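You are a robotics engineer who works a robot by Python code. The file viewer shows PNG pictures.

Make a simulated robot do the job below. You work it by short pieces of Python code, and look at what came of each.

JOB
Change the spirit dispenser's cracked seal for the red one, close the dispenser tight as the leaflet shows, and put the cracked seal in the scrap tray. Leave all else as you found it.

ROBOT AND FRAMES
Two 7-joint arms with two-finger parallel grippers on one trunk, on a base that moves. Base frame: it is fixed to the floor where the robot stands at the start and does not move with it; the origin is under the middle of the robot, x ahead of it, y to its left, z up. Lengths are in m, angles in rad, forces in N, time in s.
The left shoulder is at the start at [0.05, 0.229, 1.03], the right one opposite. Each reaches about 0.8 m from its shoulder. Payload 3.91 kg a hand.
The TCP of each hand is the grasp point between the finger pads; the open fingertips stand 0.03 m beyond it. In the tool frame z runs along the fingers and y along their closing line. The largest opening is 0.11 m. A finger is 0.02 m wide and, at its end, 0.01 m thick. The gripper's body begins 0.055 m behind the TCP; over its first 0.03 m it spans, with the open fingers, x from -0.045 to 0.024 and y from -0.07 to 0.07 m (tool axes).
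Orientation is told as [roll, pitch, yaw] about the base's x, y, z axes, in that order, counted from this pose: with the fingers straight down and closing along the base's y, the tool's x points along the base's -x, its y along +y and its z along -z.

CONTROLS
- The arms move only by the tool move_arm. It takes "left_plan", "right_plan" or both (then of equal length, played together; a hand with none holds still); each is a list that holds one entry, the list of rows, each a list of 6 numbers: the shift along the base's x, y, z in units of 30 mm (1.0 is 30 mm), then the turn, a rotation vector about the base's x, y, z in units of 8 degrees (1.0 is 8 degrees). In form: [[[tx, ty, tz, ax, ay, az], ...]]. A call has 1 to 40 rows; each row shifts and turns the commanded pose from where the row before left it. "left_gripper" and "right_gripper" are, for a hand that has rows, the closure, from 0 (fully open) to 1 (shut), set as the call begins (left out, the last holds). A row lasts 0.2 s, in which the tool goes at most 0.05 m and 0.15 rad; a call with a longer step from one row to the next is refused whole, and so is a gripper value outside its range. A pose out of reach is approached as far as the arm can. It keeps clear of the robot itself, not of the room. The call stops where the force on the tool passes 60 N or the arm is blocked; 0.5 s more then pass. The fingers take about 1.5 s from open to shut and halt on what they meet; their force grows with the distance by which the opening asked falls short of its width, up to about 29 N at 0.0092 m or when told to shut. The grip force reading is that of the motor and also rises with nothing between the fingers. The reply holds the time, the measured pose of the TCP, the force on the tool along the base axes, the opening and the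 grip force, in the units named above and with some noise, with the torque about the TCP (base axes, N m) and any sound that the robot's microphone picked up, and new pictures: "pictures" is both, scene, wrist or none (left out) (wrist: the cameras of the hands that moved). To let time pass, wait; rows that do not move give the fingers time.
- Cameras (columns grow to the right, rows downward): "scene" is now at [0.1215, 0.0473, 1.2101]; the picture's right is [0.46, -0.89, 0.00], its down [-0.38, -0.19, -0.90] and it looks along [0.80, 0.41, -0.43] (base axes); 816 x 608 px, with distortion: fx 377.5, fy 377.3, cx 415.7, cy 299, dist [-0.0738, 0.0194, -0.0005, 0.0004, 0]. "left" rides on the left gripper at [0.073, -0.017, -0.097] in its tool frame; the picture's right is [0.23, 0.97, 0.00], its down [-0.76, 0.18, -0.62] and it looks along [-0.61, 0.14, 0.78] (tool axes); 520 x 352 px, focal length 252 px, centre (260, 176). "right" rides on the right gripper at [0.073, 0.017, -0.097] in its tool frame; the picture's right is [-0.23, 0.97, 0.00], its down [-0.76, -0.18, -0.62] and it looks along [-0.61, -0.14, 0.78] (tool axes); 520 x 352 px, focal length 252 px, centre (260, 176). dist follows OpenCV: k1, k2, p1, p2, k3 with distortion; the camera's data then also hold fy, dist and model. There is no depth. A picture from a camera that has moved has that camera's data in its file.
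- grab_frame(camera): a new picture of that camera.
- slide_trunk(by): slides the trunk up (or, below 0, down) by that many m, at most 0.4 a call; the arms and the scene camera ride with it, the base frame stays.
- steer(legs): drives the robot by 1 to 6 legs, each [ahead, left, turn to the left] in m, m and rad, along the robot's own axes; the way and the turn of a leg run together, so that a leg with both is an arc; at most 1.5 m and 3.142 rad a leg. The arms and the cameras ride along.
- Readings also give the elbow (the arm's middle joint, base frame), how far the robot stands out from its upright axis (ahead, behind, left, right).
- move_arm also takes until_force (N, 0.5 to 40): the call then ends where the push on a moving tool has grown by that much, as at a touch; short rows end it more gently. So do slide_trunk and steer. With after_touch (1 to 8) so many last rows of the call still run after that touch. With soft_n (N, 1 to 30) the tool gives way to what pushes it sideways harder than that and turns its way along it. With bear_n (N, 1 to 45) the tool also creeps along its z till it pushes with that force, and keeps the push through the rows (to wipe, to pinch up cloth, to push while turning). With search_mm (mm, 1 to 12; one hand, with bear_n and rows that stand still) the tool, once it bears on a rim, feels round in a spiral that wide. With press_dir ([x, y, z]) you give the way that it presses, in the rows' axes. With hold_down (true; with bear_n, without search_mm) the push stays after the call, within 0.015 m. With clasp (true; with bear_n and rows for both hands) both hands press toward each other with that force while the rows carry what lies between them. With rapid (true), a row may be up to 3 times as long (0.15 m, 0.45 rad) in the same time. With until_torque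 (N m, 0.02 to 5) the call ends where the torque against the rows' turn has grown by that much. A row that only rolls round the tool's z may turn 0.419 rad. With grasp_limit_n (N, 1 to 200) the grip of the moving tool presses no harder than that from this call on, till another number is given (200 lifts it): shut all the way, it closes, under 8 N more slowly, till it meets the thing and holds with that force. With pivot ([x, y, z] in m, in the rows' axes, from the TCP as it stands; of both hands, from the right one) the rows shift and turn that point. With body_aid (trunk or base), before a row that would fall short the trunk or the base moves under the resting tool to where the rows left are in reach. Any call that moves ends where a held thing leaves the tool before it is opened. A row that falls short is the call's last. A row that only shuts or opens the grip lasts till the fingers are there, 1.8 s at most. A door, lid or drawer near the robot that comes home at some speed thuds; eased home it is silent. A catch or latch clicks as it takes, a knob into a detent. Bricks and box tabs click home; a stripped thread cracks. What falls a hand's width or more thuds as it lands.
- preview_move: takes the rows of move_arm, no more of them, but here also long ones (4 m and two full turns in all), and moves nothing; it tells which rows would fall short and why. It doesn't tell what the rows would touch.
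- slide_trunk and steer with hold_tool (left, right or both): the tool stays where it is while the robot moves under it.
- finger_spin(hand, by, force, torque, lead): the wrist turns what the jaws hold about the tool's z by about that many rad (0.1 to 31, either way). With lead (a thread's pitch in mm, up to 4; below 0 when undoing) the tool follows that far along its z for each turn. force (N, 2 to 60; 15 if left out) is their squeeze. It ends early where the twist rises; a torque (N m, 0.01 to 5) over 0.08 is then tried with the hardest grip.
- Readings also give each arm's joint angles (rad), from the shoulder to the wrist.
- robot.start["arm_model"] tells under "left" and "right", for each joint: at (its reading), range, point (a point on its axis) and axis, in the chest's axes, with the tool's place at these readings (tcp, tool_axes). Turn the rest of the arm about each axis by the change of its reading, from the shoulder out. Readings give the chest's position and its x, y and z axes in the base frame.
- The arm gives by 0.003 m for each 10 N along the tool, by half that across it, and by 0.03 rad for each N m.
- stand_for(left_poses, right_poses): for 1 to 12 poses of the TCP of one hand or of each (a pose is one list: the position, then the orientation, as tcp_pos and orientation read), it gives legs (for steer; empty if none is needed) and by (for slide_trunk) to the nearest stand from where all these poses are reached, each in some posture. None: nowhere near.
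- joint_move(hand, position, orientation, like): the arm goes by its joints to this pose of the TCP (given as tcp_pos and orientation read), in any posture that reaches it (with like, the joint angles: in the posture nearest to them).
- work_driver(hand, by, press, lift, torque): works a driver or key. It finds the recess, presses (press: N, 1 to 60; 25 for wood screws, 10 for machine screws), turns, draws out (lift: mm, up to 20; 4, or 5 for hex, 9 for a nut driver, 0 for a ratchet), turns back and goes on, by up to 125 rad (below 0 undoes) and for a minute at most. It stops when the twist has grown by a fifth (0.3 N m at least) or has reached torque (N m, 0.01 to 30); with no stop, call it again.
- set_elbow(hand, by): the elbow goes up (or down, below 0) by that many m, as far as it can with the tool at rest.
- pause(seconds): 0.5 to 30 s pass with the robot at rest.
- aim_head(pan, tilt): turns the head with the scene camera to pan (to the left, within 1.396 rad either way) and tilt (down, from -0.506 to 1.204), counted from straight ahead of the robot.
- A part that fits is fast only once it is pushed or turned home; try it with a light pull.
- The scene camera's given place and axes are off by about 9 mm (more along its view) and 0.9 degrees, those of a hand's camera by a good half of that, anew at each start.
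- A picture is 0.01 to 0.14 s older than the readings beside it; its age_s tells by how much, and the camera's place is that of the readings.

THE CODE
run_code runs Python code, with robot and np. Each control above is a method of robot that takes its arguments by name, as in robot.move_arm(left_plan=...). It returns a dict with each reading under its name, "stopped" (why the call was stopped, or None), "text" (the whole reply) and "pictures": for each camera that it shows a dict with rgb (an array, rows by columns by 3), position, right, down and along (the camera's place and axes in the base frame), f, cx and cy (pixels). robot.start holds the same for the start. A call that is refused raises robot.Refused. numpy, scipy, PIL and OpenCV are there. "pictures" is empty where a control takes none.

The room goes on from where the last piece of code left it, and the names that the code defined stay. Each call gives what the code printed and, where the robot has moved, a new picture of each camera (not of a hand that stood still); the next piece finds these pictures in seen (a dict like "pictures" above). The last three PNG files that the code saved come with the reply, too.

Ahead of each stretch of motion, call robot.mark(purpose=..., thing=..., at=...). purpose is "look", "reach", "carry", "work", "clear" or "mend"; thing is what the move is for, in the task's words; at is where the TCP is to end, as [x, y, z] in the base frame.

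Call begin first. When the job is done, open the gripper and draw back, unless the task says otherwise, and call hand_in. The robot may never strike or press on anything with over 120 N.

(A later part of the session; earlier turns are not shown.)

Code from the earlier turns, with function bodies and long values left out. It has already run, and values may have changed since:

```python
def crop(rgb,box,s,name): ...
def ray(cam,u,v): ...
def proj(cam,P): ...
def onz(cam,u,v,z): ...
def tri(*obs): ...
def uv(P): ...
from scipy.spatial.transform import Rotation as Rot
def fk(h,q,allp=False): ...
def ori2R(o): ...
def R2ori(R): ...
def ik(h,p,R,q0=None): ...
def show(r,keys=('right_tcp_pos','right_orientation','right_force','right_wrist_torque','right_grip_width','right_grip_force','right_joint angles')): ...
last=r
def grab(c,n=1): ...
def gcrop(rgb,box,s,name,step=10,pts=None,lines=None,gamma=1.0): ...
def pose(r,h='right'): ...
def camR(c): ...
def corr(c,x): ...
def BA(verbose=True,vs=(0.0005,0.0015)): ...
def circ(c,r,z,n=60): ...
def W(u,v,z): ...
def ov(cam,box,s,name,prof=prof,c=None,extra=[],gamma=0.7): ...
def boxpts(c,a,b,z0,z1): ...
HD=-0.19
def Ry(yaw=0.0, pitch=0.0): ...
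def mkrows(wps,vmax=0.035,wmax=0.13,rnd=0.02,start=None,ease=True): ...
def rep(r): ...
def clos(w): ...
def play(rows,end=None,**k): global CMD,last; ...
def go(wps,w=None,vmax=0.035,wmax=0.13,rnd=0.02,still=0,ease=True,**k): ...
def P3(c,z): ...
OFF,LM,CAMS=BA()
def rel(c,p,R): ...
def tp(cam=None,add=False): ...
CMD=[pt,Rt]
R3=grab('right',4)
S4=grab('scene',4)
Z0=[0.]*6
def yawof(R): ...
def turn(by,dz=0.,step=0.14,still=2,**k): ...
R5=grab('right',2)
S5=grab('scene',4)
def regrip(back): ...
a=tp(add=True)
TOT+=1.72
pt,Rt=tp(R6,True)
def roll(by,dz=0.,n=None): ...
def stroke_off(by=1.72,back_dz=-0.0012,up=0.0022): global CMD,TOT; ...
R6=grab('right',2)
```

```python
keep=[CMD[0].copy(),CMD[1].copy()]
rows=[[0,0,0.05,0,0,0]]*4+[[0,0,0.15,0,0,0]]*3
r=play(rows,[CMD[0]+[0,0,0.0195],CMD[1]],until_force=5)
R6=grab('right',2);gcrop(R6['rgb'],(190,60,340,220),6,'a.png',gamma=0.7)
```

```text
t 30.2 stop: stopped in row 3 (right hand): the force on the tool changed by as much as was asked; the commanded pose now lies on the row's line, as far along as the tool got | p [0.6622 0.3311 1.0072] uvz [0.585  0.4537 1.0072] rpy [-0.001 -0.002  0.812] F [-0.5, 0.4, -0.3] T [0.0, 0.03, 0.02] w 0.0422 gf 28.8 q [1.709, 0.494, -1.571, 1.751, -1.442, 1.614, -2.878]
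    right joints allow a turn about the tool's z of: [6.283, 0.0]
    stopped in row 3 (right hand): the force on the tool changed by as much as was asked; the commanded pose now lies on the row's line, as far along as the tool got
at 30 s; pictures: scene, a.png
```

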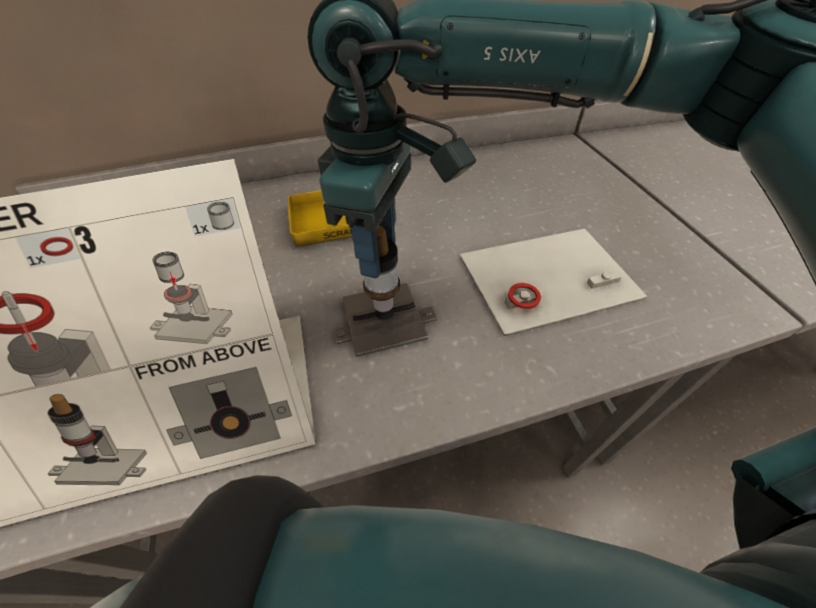

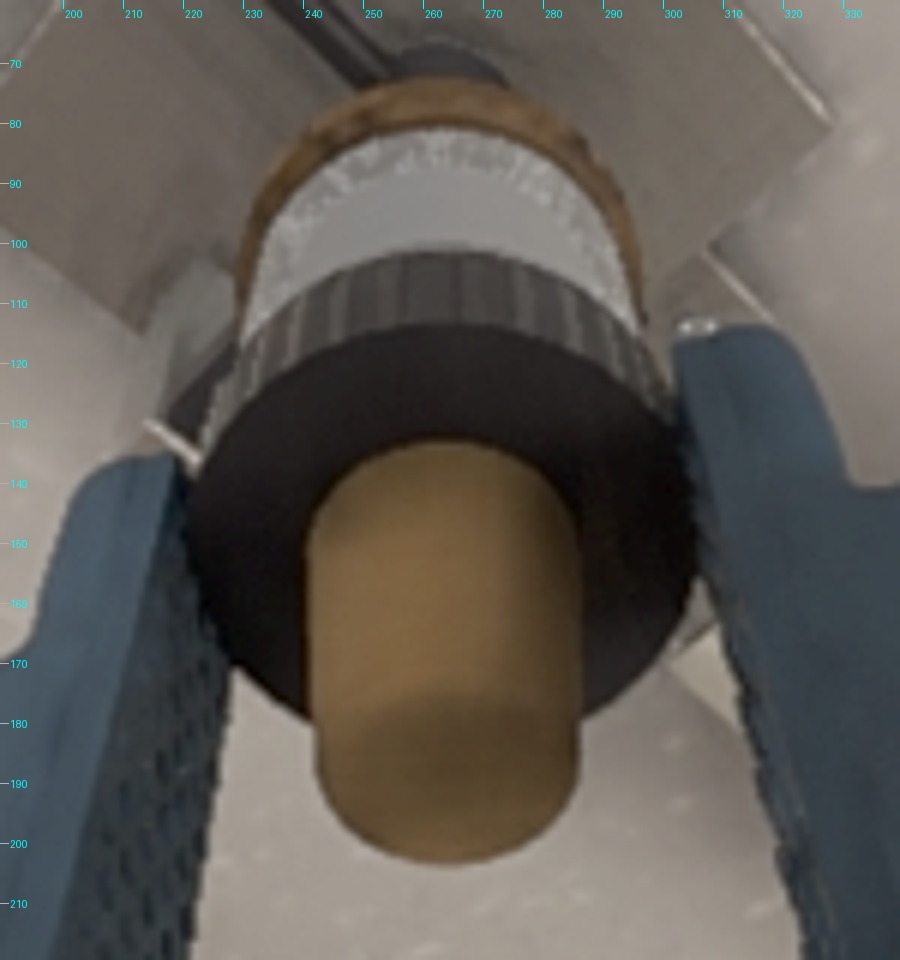

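```python
def stroke_off(by=1.72):
    global TOT,CMD
    play([Z0],CMD,right_gripper=clos(0.052))
    play(*roll(-by))
    play([Z0],CMD,right_gripper=1.0)
    rows,end=roll(by,n=6);r=play(rows,end);TOT+=by
    if r['stopped']: return r,False
    r=play([[0,0,0.06,0,0,0]]*3+[[0,0,0.15,0,0,0]]*3,[CMD[0]+[0,0,0.0189],CMD[1]],until_force=4)
    return r,not r['stopped']
for i in range(3):
    r,free=stroke_off();print('== TOT',TOT,'free',free)
    if free or 'as much as was asked' not in r['stopped']: break
R6=grab('right',2);gcrop(R6['rgb'],(190,60,340,220),6,'a.png',gamma=0.7)
S5=grab('scene',4);gcrop(S5['rgb'],(330,180,430,320),7,'b.png',gamma=0.7)
```

```text
t 31.3 stop: None | p [0.6606 0.3305 1.0064] uvz [0.5836 0.4528 1.0064] rpy [-0.001 -0.002  0.812] F [-0.1, 0.0, 0.3] T [-0.03, 0.0, -0.03] w 0.0523 gf 0.1 q [1.707, 0.494, -1.571, 1.751, -1.443, 1.613, -2.878]
    right_mean force: [-0.1, -0.27, -0.05]
    right joints allow a turn about the tool's z of: [5.934, 0.0]
t 32.8 stop: None | p [0.6613 0.331  1.006 ] uvz [0.5842 0.4534 1.006 ] rpy [ 0.002  0.001 -0.913] F [0.3, 0.2, 0.4] T [0.0, -0.01, 0.0] w 0.0523 gf 0.1 q [1.754, 0.494, -1.627, 1.751, -1.405, 1.571, -1.161]
    right joints allow a turn about the tool's z of: [4.538, -1.745]
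t 33.7 stop: None | p [0.6611 0.3309 1.006 ] uvz [0.584  0.4533 1.006 ] rpy [ 0.     0.002 -0.908] F [-0.3, 0.0, -0.2] T [0.01, 0.02, -0.02] w 0.0429 gf 29.1 q [1.754, 0.494, -1.627, 1.751, -1.405, 1.573, -1.168]
    right_mean force: [-0.23, 0.09, 0.16]
    right joints allow a turn about the tool's z of: [4.538, -1.745]
t 35.3 stop: None | p [0.6611 0.3307 1.0063] uvz [0.584  0.4531 1.0063] rpy [0.    0.001 0.813] F [-1.0, -0.4, 2.5] T [0.02, 0.05, -0.03] w 0.0429 gf 28.1 q [1.702, 0.494, -1.566, 1.749, -1.443, 1.618, -2.88]
    right joints allow a turn about the tool's z of: [5.934, 0.0]
t 36.4 stop: stopped in row 3 (right hand): the force on the tool changed by as much as was asked; the commanded pose now lies on the row's line, as far along as the tool got | p [0.6611 0.3307 1.0063] uvz [0.584  0.4531 1.0063] rpy [0.001 0.001 0.81 ] F [1.1, -0.4, 0.3] T [0.01, 0.01, 0.02] w 0.0429 gf 29.1 q [1.702, 0.494, -1.564, 1.751, -1.443, 1.62, -2.878]
    right joints allow a turn about the tool's z of: [5.934, 0.0]
    stopped in row 3 (right hand): the force on the tool changed by as much as was asked; the commanded pose now lies on the row's line, as far along as the tool got
== TOT 6.76 free False
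t 37.0 stop: None | p [0.6612 0.3307 1.0064] uvz [0.5841 0.4531 1.0064] rpy [0.001 0.001 0.81 ] F [0.6, -0.2, 0.1] T [-0.01, 0.0, -0.04] w 0.0519 gf 0.1 q [1.702, 0.494, -1.564, 1.749, -1.443, 1.62, -2.878]
    right_mean force: [-0.48, -0.04, -0.21]
    right joints allow a turn about the tool's z of: [5.934, 0.0]
t 38.5 stop: None | p [0.6617 0.3297 1.0058] uvz [0.5848 0.4523 1.0058] rpy [-0.003  0.    -0.908] F [-1.1, -0.7, -1.0] T [0.0, 0.01, -0.02] w 0.0519 gf 0.0 q [1.749, 0.492, -1.625, 1.751, -1.408, 1.576, -1.164]
    right joints allow a turn about the tool's z of: [4.189, -1.745]
t 39.5 stop: None | p [0.6617 0.3299 1.0058] uvz [0.5848 0.4524 1.0058] rpy [-0.004  0.    -0.91 ] F [0.0, -0.2, 0.6] T [0.02, 0.0, -0.03] w 0.042 gf 29.5 q [1.749, 0.492, -1.623, 1.751, -1.408, 1.576, -1.161]
    right_mean force: [0.11, -0.17, 0.08]
    right joints allow a turn about the tool's z of: [4.189, -1.745]
t 41.2 stop: None | p [0.6604 0.3295 1.006 ] uvz [0.5836 0.4518 1.006 ] rpy [-0.002  0.     0.811] F [-1.8, -2.6, -0.7] T [-0.02, -0.03, -0.04] w 0.042 gf 29.1 q [1.698, 0.497, -1.56, 1.754, -1.45, 1.621, -2.876]
    right joints allow a turn about the tool's z of: [5.934, 0.0]
t 42.3 stop: stopped in row 3 (right hand): the force on the tool changed by as much as was asked; the commanded pose now lies on the row's line, as far along as the tool got | p [0.6604 0.3296 1.006 ] uvz [0.5836 0.4519 1.006 ] rpy [-0.002  0.001  0.815] F [-2.6, -2.9, 0.4] T [0.0, 0.03, -0.02] w 0.042 gf 29.0 q [1.696, 0.496, -1.559, 1.754, -1.45, 1.623, -2.878]
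    right joints allow a turn about the tool's z of: [5.934, 0.0]
    stopped in row 3 (right hand): the force on the tool changed by as much as was asked; the commanded pose now lies on the row's line, as far along as the tool got
== TOT 8.48 free False
t 42.9 stop: None | p [0.6612 0.3307 1.0065] uvz [0.5841 0.4531 1.0065] rpy [-0.002  0.     0.818] F [-0.5, 1.1, 0.8] T [0.0, 0.01, -0.02] w 0.0526 gf 0.1 q [1.696, 0.494, -1.559, 1.752, -1.45, 1.623, -2.88]
    right_mean force: [-1.03, -1.83, -0.22]
    right joints allow a turn about the tool's z of: [5.934, 0.0]
t 44.4 stop: None | p [0.6614 0.3308 1.0066] uvz [0.5843 0.4533 1.0066] rpy [-0.001 -0.002 -0.914] F [0.1, 0.9, -0.2] T [0.01, -0.04, -0.01] w 0.0526 gf 0.0 q [1.747, 0.49, -1.614, 1.749, -1.412, 1.583, -1.159]
    right joints allow a turn about the tool's z of: [4.189, -1.745]
t 45.4 stop: None | p [0.661  0.3303 1.0066] uvz [0.584  0.4527 1.0066] rpy [-0.003  0.002 -0.913] F [-3.4, 0.2, 0.2] T [0.1, -0.04, 0.01] w 0.0417 gf 28.7 q [1.745, 0.492, -1.614, 1.747, -1.41, 1.583, -1.162]
    right_mean force: [-1.24, 0.16, 0.08]
    right joints allow a turn about the tool's z of: [4.189, -1.745]
t 47.0 stop: None | p [0.6607 0.3304 1.0076] uvz [0.5837 0.4527 1.0076] rpy [0.001 0.006 0.811] F [-3.9, -0.8, -0.4] T [-0.05, 0.07, -0.03] w 0.0417 gf 28.4 q [1.689, 0.492, -1.553, 1.745, -1.45, 1.63, -2.88]
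    right joints allow a turn about the tool's z of: [5.934, 0.0]
t 48.1 stop: stopped in row 3 (right hand): the force on the tool changed by as much as was asked; the commanded pose now lies on the row's line, as far along as the tool got | p [0.6607 0.3303 1.0076] uvz [0.5837 0.4526 1.0076] rpy [0.003 0.004 0.811] F [-1.8, -1.8, -0.1] T [-0.05, 0.04, 0.0] w 0.0417 gf 28.4 q [1.688, 0.492, -1.552, 1.747, -1.452, 1.63, -2.88]
    right joints allow a turn about the tool's z of: [5.934, 0.0]
    stopped in row 3 (right hand): the force on the tool changed by as much as was asked; the commanded pose now lies on the row's line, as far along as the tool got
== TOT 10.200000000000001 free False
at 48 s; pictures: scene, a.png, b.png
```

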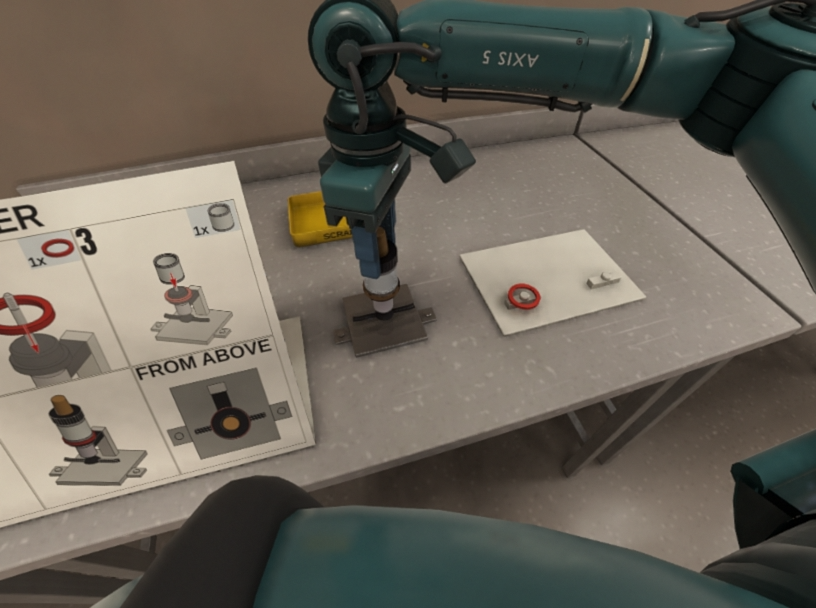

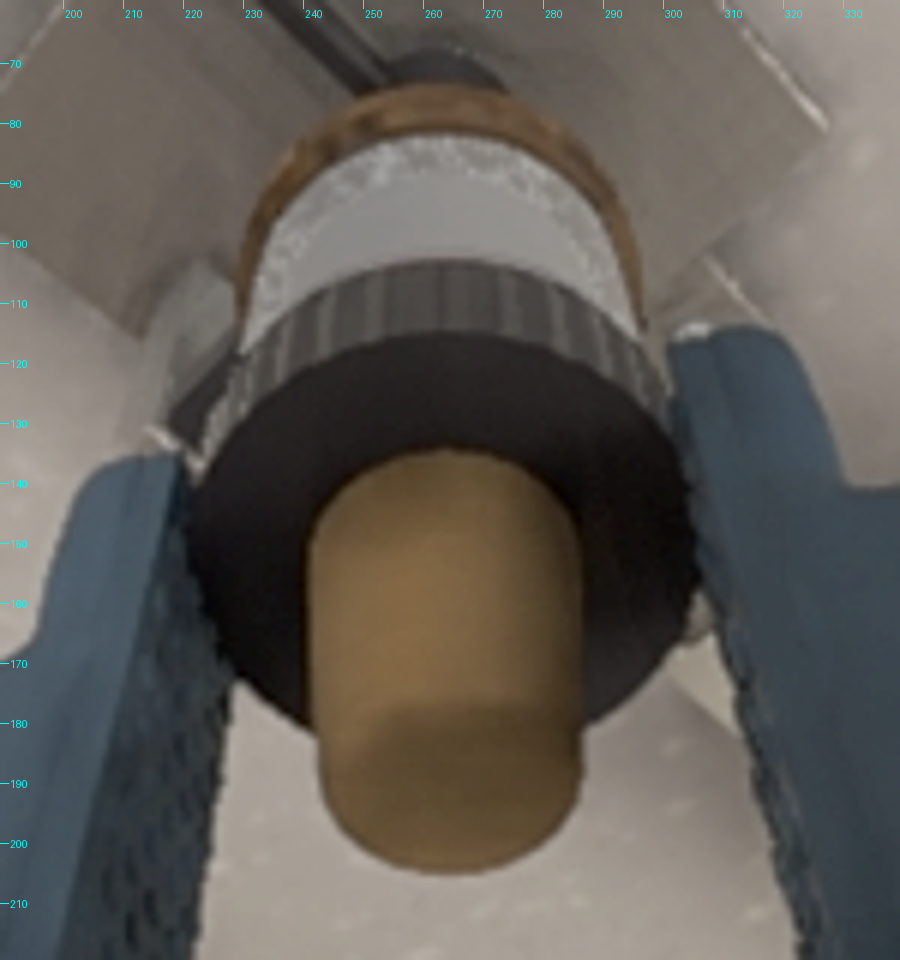

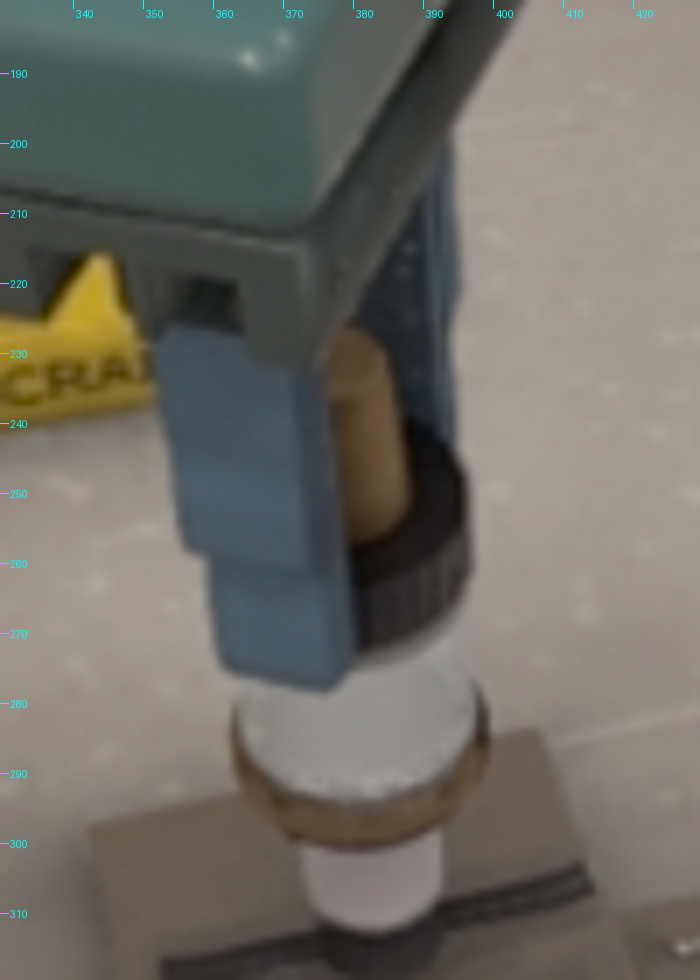

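```python
def stroke_off(by=1.72):
    global TOT,CMD
    play([Z0],CMD,right_gripper=clos(0.052))
    play(*roll(-by))
    play([Z0],CMD,right_gripper=1.0)
    rows,end=roll(by,n=6);r=play(rows,end);TOT+=by
    if r['stopped']: return r,False
    r=play([[0,0,0.06,0,0,0]]*3+[[0,0,0.15,0,0,0]]*3,[CMD[0]+[0,0,0.0189],CMD[1]],until_force=5)
    return r,not r['stopped']
for i in range(3):
    r,free=stroke_off();print('== TOT',TOT,'free',free,r['chest position'])
    if free or 'as much as was asked' not in r['stopped']: break
R6=grab('right',2);gcrop(R6['rgb'],(190,60,340,220),6,'a.png',gamma=0.7)
S5=grab('scene',4);gcrop(S5['rgb'],(330,180,430,320),7,'b.png',gamma=0.7)
```

```text
t 48.7 stop: None | p [0.6627 0.3318 1.0071] uvz [0.5854 0.4545 1.0071] rpy [ 0.004 -0.005  0.811] F [0.4, -0.7, -0.6] T [0.01, -0.03, 0.0] w 0.0519 gf 0.1 q [1.688, 0.496, -1.548, 1.749, -1.452, 1.623, -2.882]
    right_mean force: [-0.56, -0.76, -0.25]
    right joints allow a turn about the tool's z of: [5.934, 0.0]
t 50.2 stop: None | p [0.6627 0.3319 1.0072] uvz [0.5854 0.4546 1.0072] rpy [-0.003  0.    -0.915] F [-0.1, -0.1, 0.9] T [-0.01, 0.01, 0.04] w 0.0519 gf 0.0 q [1.742, 0.49, -1.609, 1.745, -1.414, 1.587, -1.159]
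    right joints allow a turn about the tool's z of: [4.189, -1.745]
t 51.1 stop: None | p [0.6622 0.3313 1.0072] uvz [0.585  0.4539 1.0072] rpy [-0.003  0.002 -0.912] F [-1.1, -1.1, -0.5] T [-0.21, 0.1, 0.08] w 0.0427 gf 28.8 q [1.74, 0.492, -1.609, 1.747, -1.414, 1.588, -1.162]
    right_mean force: [-1.2, -1.01, 0.45]
    right joints allow a turn about the tool's z of: [4.189, -1.745]
t 52.7 stop: None | p [0.6624 0.3302 1.0081] uvz [0.5854 0.4529 1.0081] rpy [-0.001  0.003  0.811] F [-0.5, -2.9, 2.5] T [-0.02, 0.08, -0.08] w 0.0427 gf 28.7 q [1.679, 0.492, -1.534, 1.749, -1.463, 1.644, -2.875]
    right joints allow a turn about the tool's z of: [5.934, 0.0]
t 54.0 stop: stopped in row 4 (right hand): the force on the tool changed by as much as was asked; the commanded pose now lies on the row's line, as far along as the tool got | p [0.6625 0.3303 1.0081] uvz [0.5855 0.453  1.0081] rpy [-0.001  0.004  0.813] F [-2.6, -2.6, 0.1] T [0.02, 0.01, -0.04] w 0.0427 gf 29.2 q [1.677, 0.49, -1.532, 1.749, -1.463, 1.646, -2.878]
    right joints allow a turn about the tool's z of: [5.934, 0.0]
    stopped in row 4 (right hand): the force on the tool changed by as much as was asked; the commanded pose now lies on the row's line, as far along as the tool got
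== TOT 11.920000000000002 free False [0.2426, 0.4899, 1.1433]
t 54.5 stop: None | p [0.6622 0.3305 1.0088] uvz [0.5852 0.4531 1.0088] rpy [ 0.    -0.005  0.805] F [0.2, 0.5, 0.7] T [-0.02, -0.02, 0.0] w 0.0517 gf 0.1 q [1.677, 0.494, -1.531, 1.752, -1.464, 1.639, -2.869]
    right_mean force: [-0.42, -0.93, -0.72]
    right joints allow a turn about the tool's z of: [5.934, 0.0]
t 56.0 stop: None | p [0.6617 0.3308 1.009 ] uvz [0.5846 0.4533 1.009 ] rpy [ 0.001  0.001 -0.914] F [-0.6, 1.2, -0.9] T [-0.04, -0.01, 0.04] w 0.0517 gf 0.1 q [1.728, 0.492, -1.587, 1.749, -1.424, 1.602, -1.155]
    right joints allow a turn about the tool's z of: [4.189, -1.745]
t 56.9 stop: None | p [0.6614 0.3315 1.0091] uvz [0.5842 0.454  1.0091] rpy [ 0.    -0.001 -0.914] F [-1.8, -2.6, -1.4] T [0.02, -0.05, 0.02] w 0.0428 gf 29.2 q [1.728, 0.492, -1.587, 1.749, -1.424, 1.606, -1.154]
    right_mean force: [-1.25, -1.4, -0.05]
    right joints allow a turn about the tool's z of: [4.189, -1.745]
t 58.7 stop: None | p [0.6617 0.33   1.0088] uvz [0.5848 0.4525 1.0088] rpy [0.    0.    0.807] F [-1.8, -2.1, -0.6] T [0.0, -0.02, -0.02] w 0.0428 gf 29.3 q [1.682, 0.496, -1.532, 1.751, -1.457, 1.644, -2.875]
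    right joints allow a turn about the tool's z of: [5.934, 0.0]
t 59.8 stop: stopped in row 3 (right hand): the force on the tool changed by as much as was asked; the commanded pose now lies on the row's line, as far along as the tool got | p [0.6617 0.33   1.0088] uvz [0.5848 0.4525 1.0088] rpy [-0.001  0.002  0.811] F [-2.4, -2.7, 0.0] T [0.01, 0.05, 0.03] w 0.0428 gf 28.9 q [1.682, 0.494, -1.531, 1.749, -1.457, 1.648, -2.875]
    right joints allow a turn about the tool's z of: [5.934, 0.0]
    stopped in row 3 (right hand): the force on the tool changed by as much as was asked; the commanded pose now lies on the row's line, as far along as the tool got
== TOT 13.640000000000002 free False [0.2426, 0.4895, 1.1424]
t 60.4 stop: None | p [0.6614 0.3307 1.009 ] uvz [0.5843 0.4532 1.009 ] rpy [0.    0.002 0.811] F [-0.8, 0.6, -0.2] T [0.01, 0.0, -0.03] w 0.0515 gf 0.0 q [1.682, 0.49, -1.531, 1.747, -1.457, 1.648, -2.876]
    right_mean force: [-0.68, -1.3, -0.54]
    right joints allow a turn about the tool's z of: [5.934, 0.0]
t 61.8 stop: None | p [0.6615 0.3313 1.0075] uvz [0.5843 0.4538 1.0075] rpy [-0.004  0.001 -0.913] F [-0.4, -0.5, 0.5] T [0.01, -0.02, -0.01] w 0.0515 gf 0.0 q [1.731, 0.49, -1.59, 1.745, -1.421, 1.606, -1.159]
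    right joints allow a turn about the tool's z of: [4.189, -1.745]
t 63.0 stop: None | p [0.6612 0.331  1.0075] uvz [0.5841 0.4534 1.0075] rpy [-0.004  0.001 -0.913] F [-0.8, -2.0, -0.4] T [-0.28, 0.09, -0.02] w 0.0418 gf 28.8 q [1.73, 0.49, -1.588, 1.745, -1.421, 1.607, -1.159]
    right_mean force: [-0.42, -0.98, 0.32]
    right joints allow a turn about the tool's z of: [4.189, -1.745]
t 64.6 stop: None | p [0.6607 0.33   1.0089] uvz [0.5838 0.4524 1.0089] rpy [-0.004  0.002  0.806] F [-2.2, -3.4, -0.3] T [-0.07, -0.21, -0.06] w 0.0418 gf 28.1 q [1.67, 0.492, -1.517, 1.751, -1.47, 1.656, -2.869]
    right joints allow a turn about the tool's z of: [5.934, 0.0]
t 65.8 stop: stopped in row 3 (right hand): the force on the tool changed by as much as was asked; the commanded pose now lies on the row's line, as far along as the tool got | p [0.6607 0.33   1.0089] uvz [0.5838 0.4524 1.0089] rpy [-0.004  0.002  0.808] F [-0.8, -0.5, 0.4] T [-0.04, -0.01, 0.03] w 0.0418 gf 29.1 q [1.67, 0.494, -1.517, 1.752, -1.47, 1.658, -2.871]
    right joints allow a turn about the tool's z of: [5.934, 0.0]
    stopped in row 3 (right hand): the force on the tool changed by as much as was asked; the commanded pose now lies on the row's line, as far along as the tool got
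== TOT 15.360000000000003 free False [0.2432, 0.4903, 1.1421]
at 66 s; pictures: scene, a.png, b.png
```

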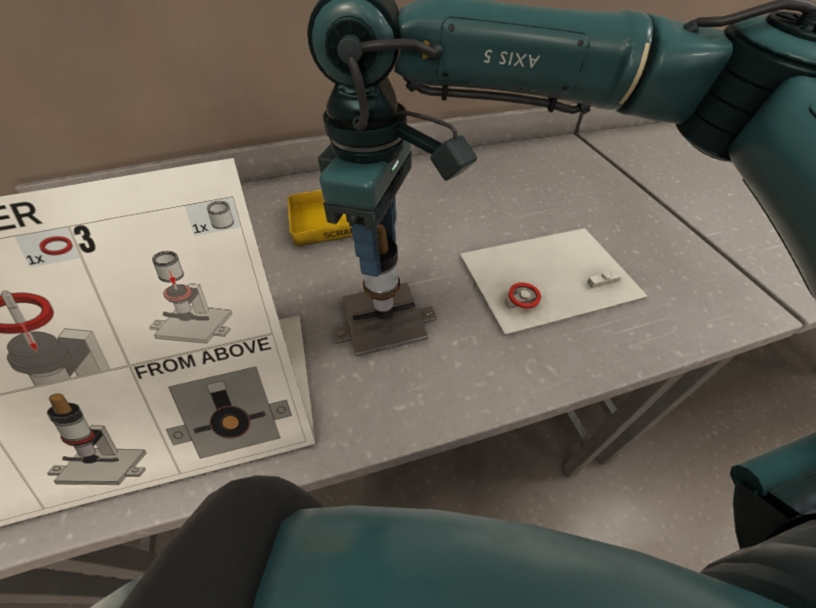

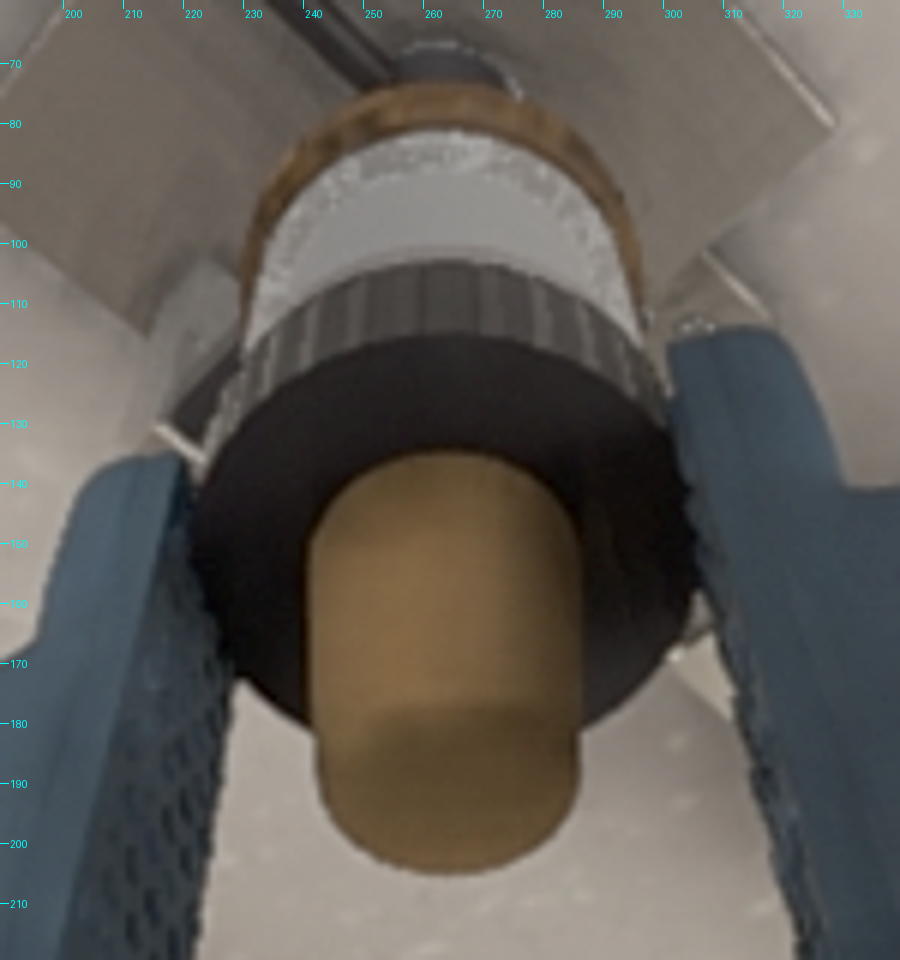

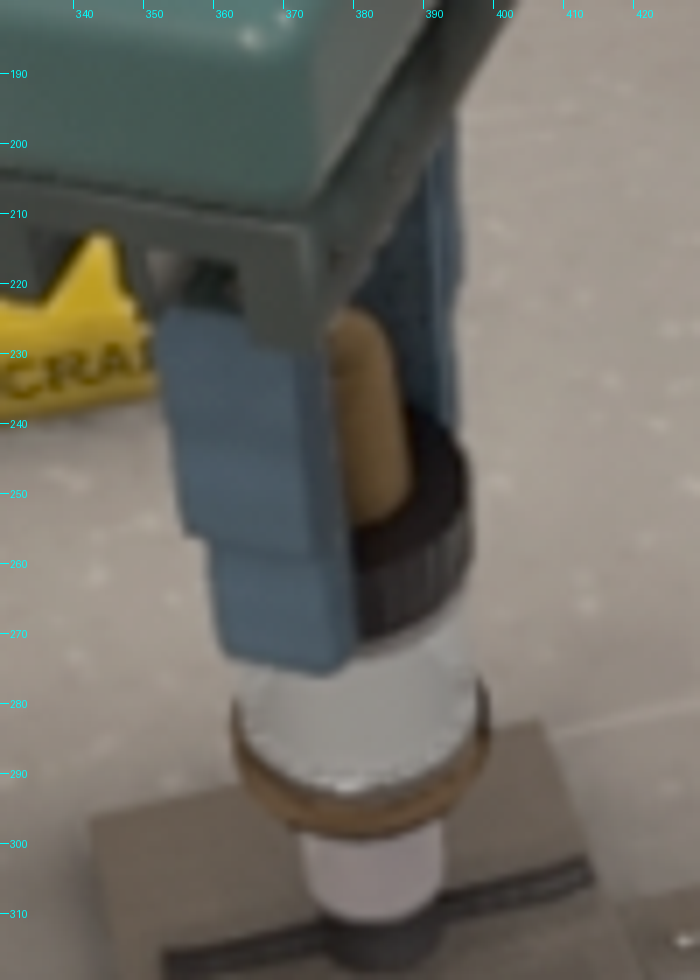

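```python
_rep=rep
def rep(r):
    p,R=pose(r)
    print('t',r['time_s'],'stop:',(r['stopped'] or '-')[:60],'| p',p,'rpy',r['right_orientation'],'F',r['right_force'],r.get('right_mean force',''),'T',r['right_wrist_torque'],'w',r['right_grip_width'],'gf',r['right_grip_force'])
    for l in r['text'].split('\n'):
        if not l.startswith(('left_','right_tcp','right_ori','right_force:','right_wrist_torque:','right_grip','right_joint','right_elbow','time_s','trunk tr','robot x','stands','chest','head pan','right_mean','right joints allow','stopped in row')): print('   ',l)
for i in range(4):
    r,free=stroke_off();print('== TOT',TOT,'free',free,r['chest position'])
    if free or 'as much as was asked' not in r['stopped']: break
R6=grab('right',2);gcrop(R6['rgb'],(190,40,340,220),6,'a.png',gamma=0.7)
S5=grab('scene',4);gcrop(S5['rgb'],(330,180,430,320),7,'b.png',gamma=0.7)
```

```text
t 66.3 stop: - | p [0.6607 0.3301 1.009 ] rpy [-0.004, 0.002, 0.808] F [-0.2, -0.7, 0.7] [-0.01, 0.06, -0.06] T [0.01, 0.0, 0.01] w 0.0514 gf 0.0
t 67.8 stop: - | p [0.6612 0.3304 1.009 ] rpy [-0.001, 0.0, -0.915] F [-0.2, 0.2, -0.3]  T [0.0, 0.01, -0.03] w 0.0514 gf 0.0
t 68.8 stop: - | p [0.6609 0.3303 1.009 ] rpy [-0.001, 0.0, -0.915] F [-0.1, -0.5, 0.6] [-0.2, 0.01, -0.07] T [0.0, -0.01, 0.05] w 0.0427 gf 29.2
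t 70.4 stop: - | p [0.6616 0.3308 1.01  ] rpy [-0.001, 0.001, 0.808] F [0.3, -3.0, 2.5]  T [-0.04, -0.09, -0.04] w 0.0427 gf 29.6
t 71.7 stop: stopped in row 4 (right hand): the force on the tool changed | p [0.6616 0.3308 1.01  ] rpy [-0.002, 0.005, 0.81] F [-1.6, -2.6, -0.2]  T [-0.02, -0.03, 0.0] w 0.0425 gf 28.7
== TOT 17.080000000000002 free False [0.2423, 0.4881, 1.1387]
t 72.3 stop: - | p [0.6615 0.3306 1.0104] rpy [0.001, -0.005, 0.81] F [0.0, 1.0, 0.6] [-0.9, -1.23, -0.35] T [0.01, 0.02, 0.0] w 0.0514 gf 0.2
t 73.8 stop: - | p [0.6628 0.3306 1.0088] rpy [0.002, -0.001, -0.914] F [-0.2, -0.2, -0.4]  T [-0.03, -0.02, -0.03] w 0.0514 gf 0.0
t 74.8 stop: - | p [0.663  0.3307 1.0089] rpy [0.0, 0.001, -0.916] F [0.9, 0.1, -0.3] [0.36, 0.19, -0.01] T [0.02, -0.01, 0.01] w 0.043 gf 28.9
t 76.4 stop: - | p [0.663  0.3308 1.0092] rpy [0.001, 0.0, 0.807] F [0.0, 0.0, 0.5]  T [0.02, 0.04, 0.0] w 0.043 gf 28.9
t 77.4 stop: stopped in row 3 (right hand): the force on the tool changed | p [0.663  0.3308 1.0092] rpy [0.001, -0.001, 0.805] F [0.3, 0.1, 0.1]  T [0.0, 0.02, 0.02] w 0.043 gf 29.2
== TOT 18.8 free False [0.2427, 0.4894, 1.1373]
t 78.0 stop: - | p [0.6631 0.3308 1.0093] rpy [0.001, -0.001, 0.805] F [0.8, -0.6, 1.0] [-0.12, -0.32, -0.23] T [-0.01, 0.03, 0.0] w 0.0518 gf 0.2
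t 79.5 stop: - | p [0.6629 0.3307 1.009 ] rpy [-0.002, 0.001, -0.914] F [0.2, 0.6, -0.4]  T [-0.02, -0.01, -0.01] w 0.0518 gf 0.1
t 80.4 stop: - | p [0.6631 0.3306 1.009 ] rpy [0.0, 0.0, -0.917] F [-0.4, -0.3, -0.1] [0.32, 0.48, 0.17] T [-0.02, 0.02, 0.0] w 0.0422 gf 29.5
t 82.1 stop: - | p [0.6631 0.331  1.0093] rpy [-0.003, -0.001, 0.804] F [-2.2, -2.3, 0.6]  T [-0.01, -0.01, -0.05] w 0.0422 gf 29.0
t 83.2 stop: stopped in row 3 (right hand): the force on the tool changed | p [0.6631 0.331  1.0093] rpy [-0.003, 0.001, 0.806] F [-2.4, -2.4, 0.7]  T [-0.02, -0.01, 0.02] w 0.0422 gf 28.8
== TOT 20.52 free False [0.2424, 0.49, 1.1355]
t 83.7 stop: - | p [0.6618 0.3311 1.0089] rpy [-0.003, 0.001, 0.806] F [-0.4, -0.6, 0.3] [-0.44, -0.85, -0.16] T [-0.03, -0.05, -0.02] w 0.0523 gf 0.0
t 85.2 stop: - | p [0.6623 0.33   1.0091] rpy [-0.001, -0.004, -0.916] F [0.2, 0.6, -0.5]  T [-0.02, 0.02, -0.04] w 0.0523 gf 0.0
t 86.1 stop: - | p [0.6609 0.3301 1.0101] rpy [0.006, -0.002, -0.918] F [-0.4, -0.8, 1.0] [-0.23, -0.2, 0.19] T [0.01, 0.01, 0.0] w 0.042 gf 29.2
t 87.7 stop: - | p [0.661  0.3297 1.0103] rpy [0.008, -0.003, 0.807] F [0.1, -1.3, 0.2]  T [0.01, 0.04, -0.03] w 0.042 gf 29.2
t 88.8 stop: stopped in row 3 (right hand): the force on the tool changed | p [0.661  0.3297 1.0103] rpy [0.005, -0.001, 0.804] F [-0.8, -0.6, 0.6]  T [-0.03, 0.0, 0.06] w 0.042 gf 28.9
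== TOT 22.24 free False [0.2438, 0.4894, 1.1341]
at 89 s; pictures: scene, a.png, b.png
```

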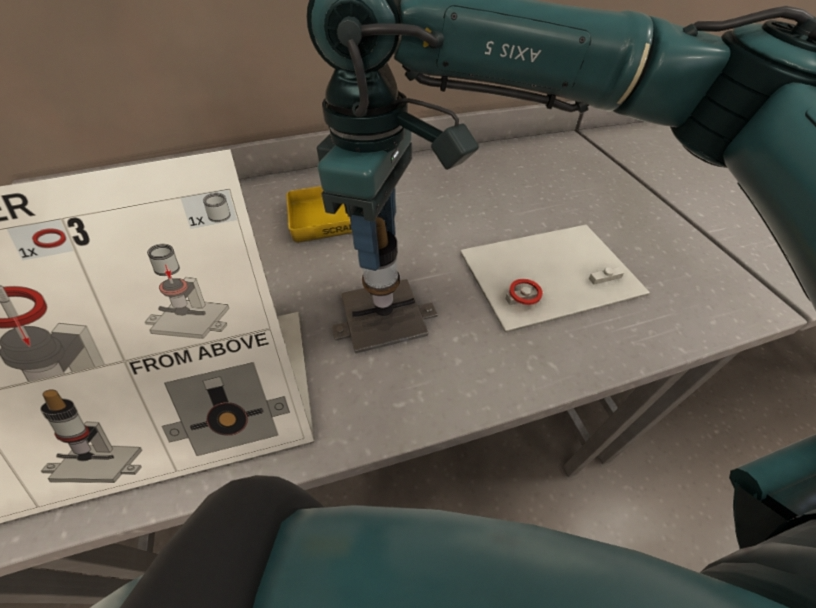

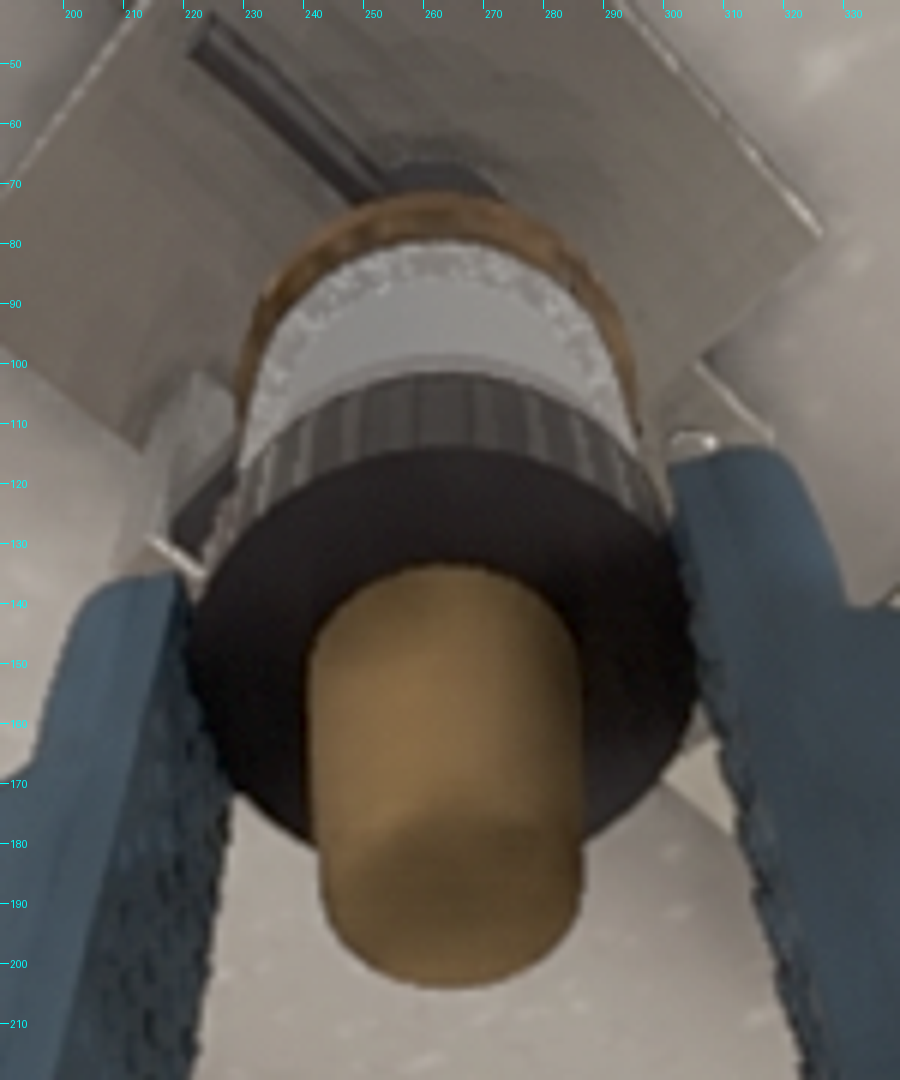

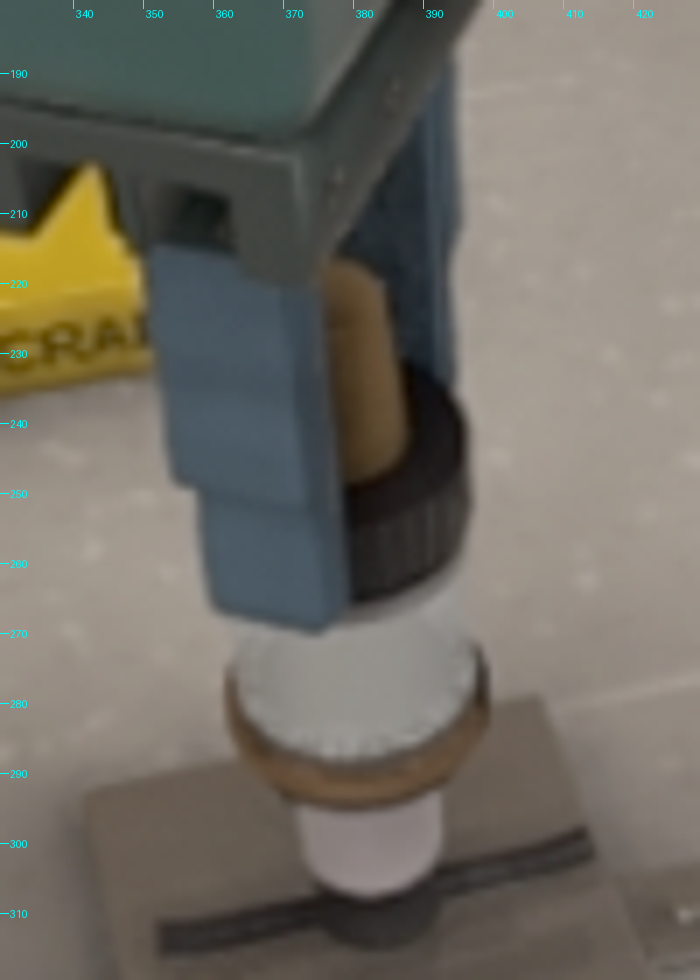

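```python
pt,Rt=pose(last)
c6=corr(R6,np.zeros(6))
B=boxpts(c6,0.014,0.014,-0.018,-0.001)
gcrop(S5['rgb'],(380,70,500,190),8,'a.png',lines=[proj(corr(S5,OFF['s']),B)],gamma=0.6)
B3=boxpts(corr(R3,np.zeros(6)),0.014,0.014,-0.018,-0.001)
gcrop(S4['rgb'],(255,100,375,220),8,'b.png',lines=[proj(corr(S4,OFF['s']),B3)],gamma=0.6)
Bt=(B-pt)@Rt; i=np.argmax(np.hypot(Bt[:,0],Bt[:,1])); print(Bt[i],np.hypot(*Bt[i,:2]),Bt[:,2].max())
```

```text
[ 0.098   0.007  -0.1006] 0.09826855523418256 -0.08733177448414
at 89 s; pictures: a.png, b.png
```

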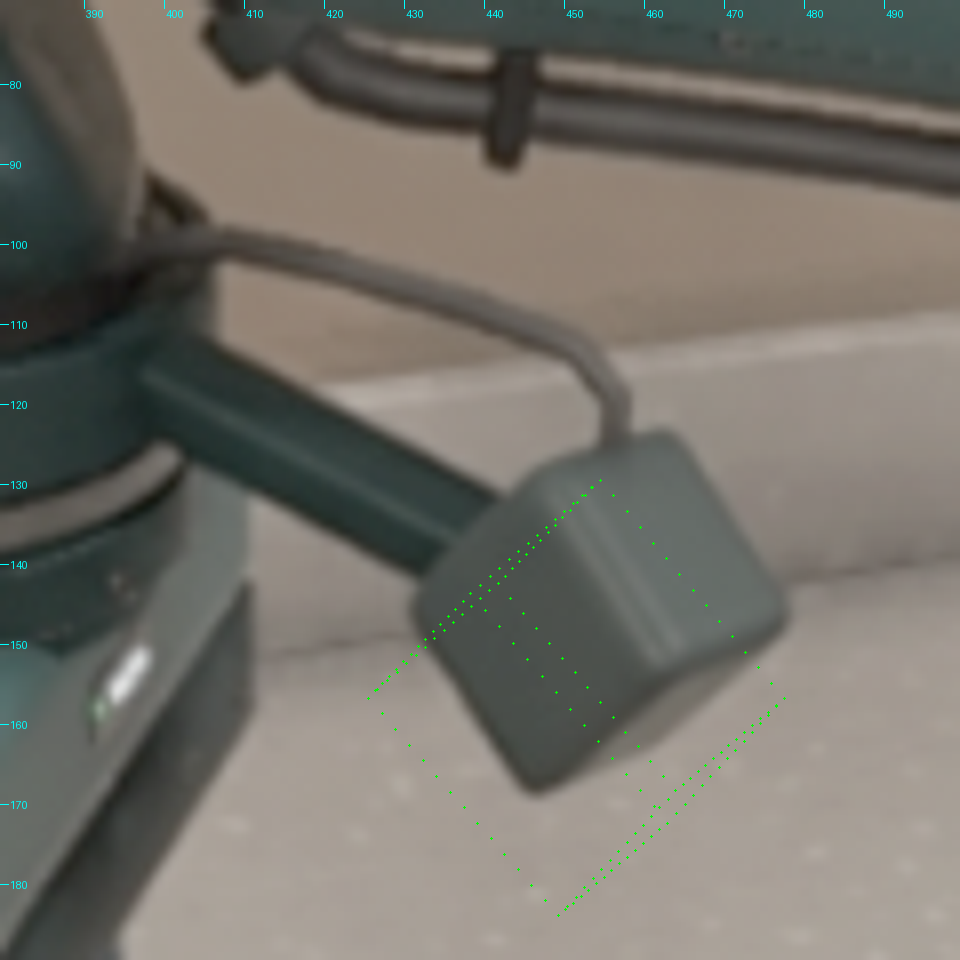

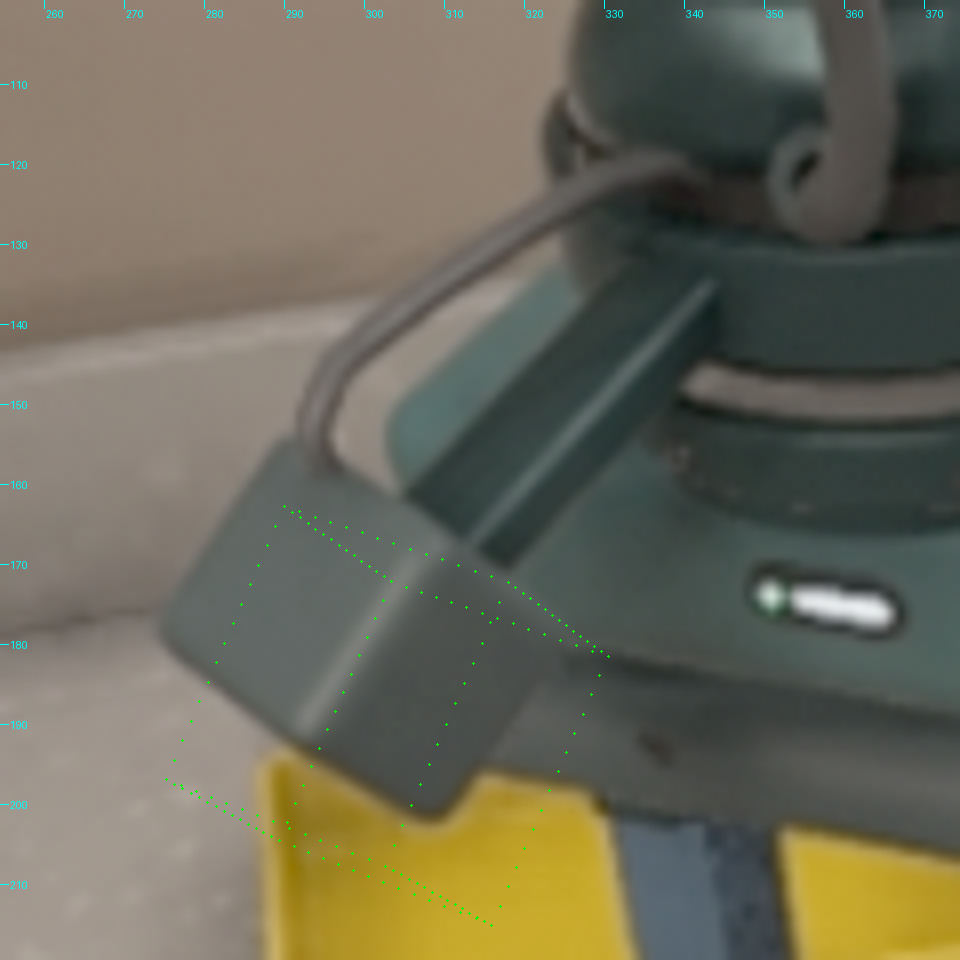

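```python
def stroke_off(by=5.2,guard=False):
    global TOT,CMD
    play([Z0],CMD,right_gripper=clos(0.052))
    r=play(*roll(-by),**({'until_torque':0.3} if guard else {}))
    if r['stopped']: return r,False
    play([Z0],CMD,right_gripper=1.0)
    rows,end=roll(by,n=15);r=play(rows,end);TOT+=by
    if r['stopped']: return r,False
    r=play([[0,0,0.06,0,0,0]]*3+[[0,0,0.15,0,0,0]]*3,[CMD[0]+[0,0,0.0189],CMD[1]],until_force=5)
    return r,not r['stopped']
print(robot.preview_move(right_plan=[roll(-5.2)[0]])['text'])
r,free=stroke_off(guard=True);print('== TOT',TOT,'free',free,r['chest position'],r['right_joint angles'])
R6=grab('right',2);gcrop(R6['rgb'],(190,40,340,220),6,'a.png',gamma=0.7)
S5=grab('scene',4);gcrop(S5['rgb'],(330,180,430,320),7,'b.png',gamma=0.7)
```

```text
every row is in reach
t 89.4 stop: - | p [0.6617 0.3302 1.0101] rpy [0.005, -0.003, 0.804] F [0.8, 0.3, -1.1] [-0.31, 0.14, 0.13] T [0.03, 0.01, -0.01] w 0.0518 gf 0.1
t 92.7 stop: - | p [0.6613 0.3314 1.0087] rpy [0.007, 0.002, 1.889] F [-0.4, 0.6, 0.1]  T [-0.03, 0.03, 0.01] w 0.0518 gf 0.1
t 93.7 stop: - | p [0.6617 0.3315 1.0085] rpy [0.005, 0.002, 1.889] F [1.5, 0.1, 0.1] [0.53, 0.31, 0.22] T [0.0, 0.0, 0.03] w 0.0421 gf 28.8
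t 97.3 stop: - | p [0.6618 0.33   1.0079] rpy [0.006, -0.004, 0.804] F [0.4, 0.0, 0.7]  T [0.0, 0.0, -0.01] w 0.0421 gf 28.9
t 98.9 stop: - | p [0.6617 0.3289 1.0279] rpy [0.006, -0.004, 0.804] F [0.5, -0.5, -0.9]  T [-0.02, 0.06, 0.02] w 0.0421 gf 28.3
== TOT 27.439999999999998 free True [0.2438, 0.4897, 1.132] [1.67, 0.485, -1.422, 1.724, -1.449, 1.744, -2.873]
at 99 s; pictures: scene, right, a.png, b.png
```

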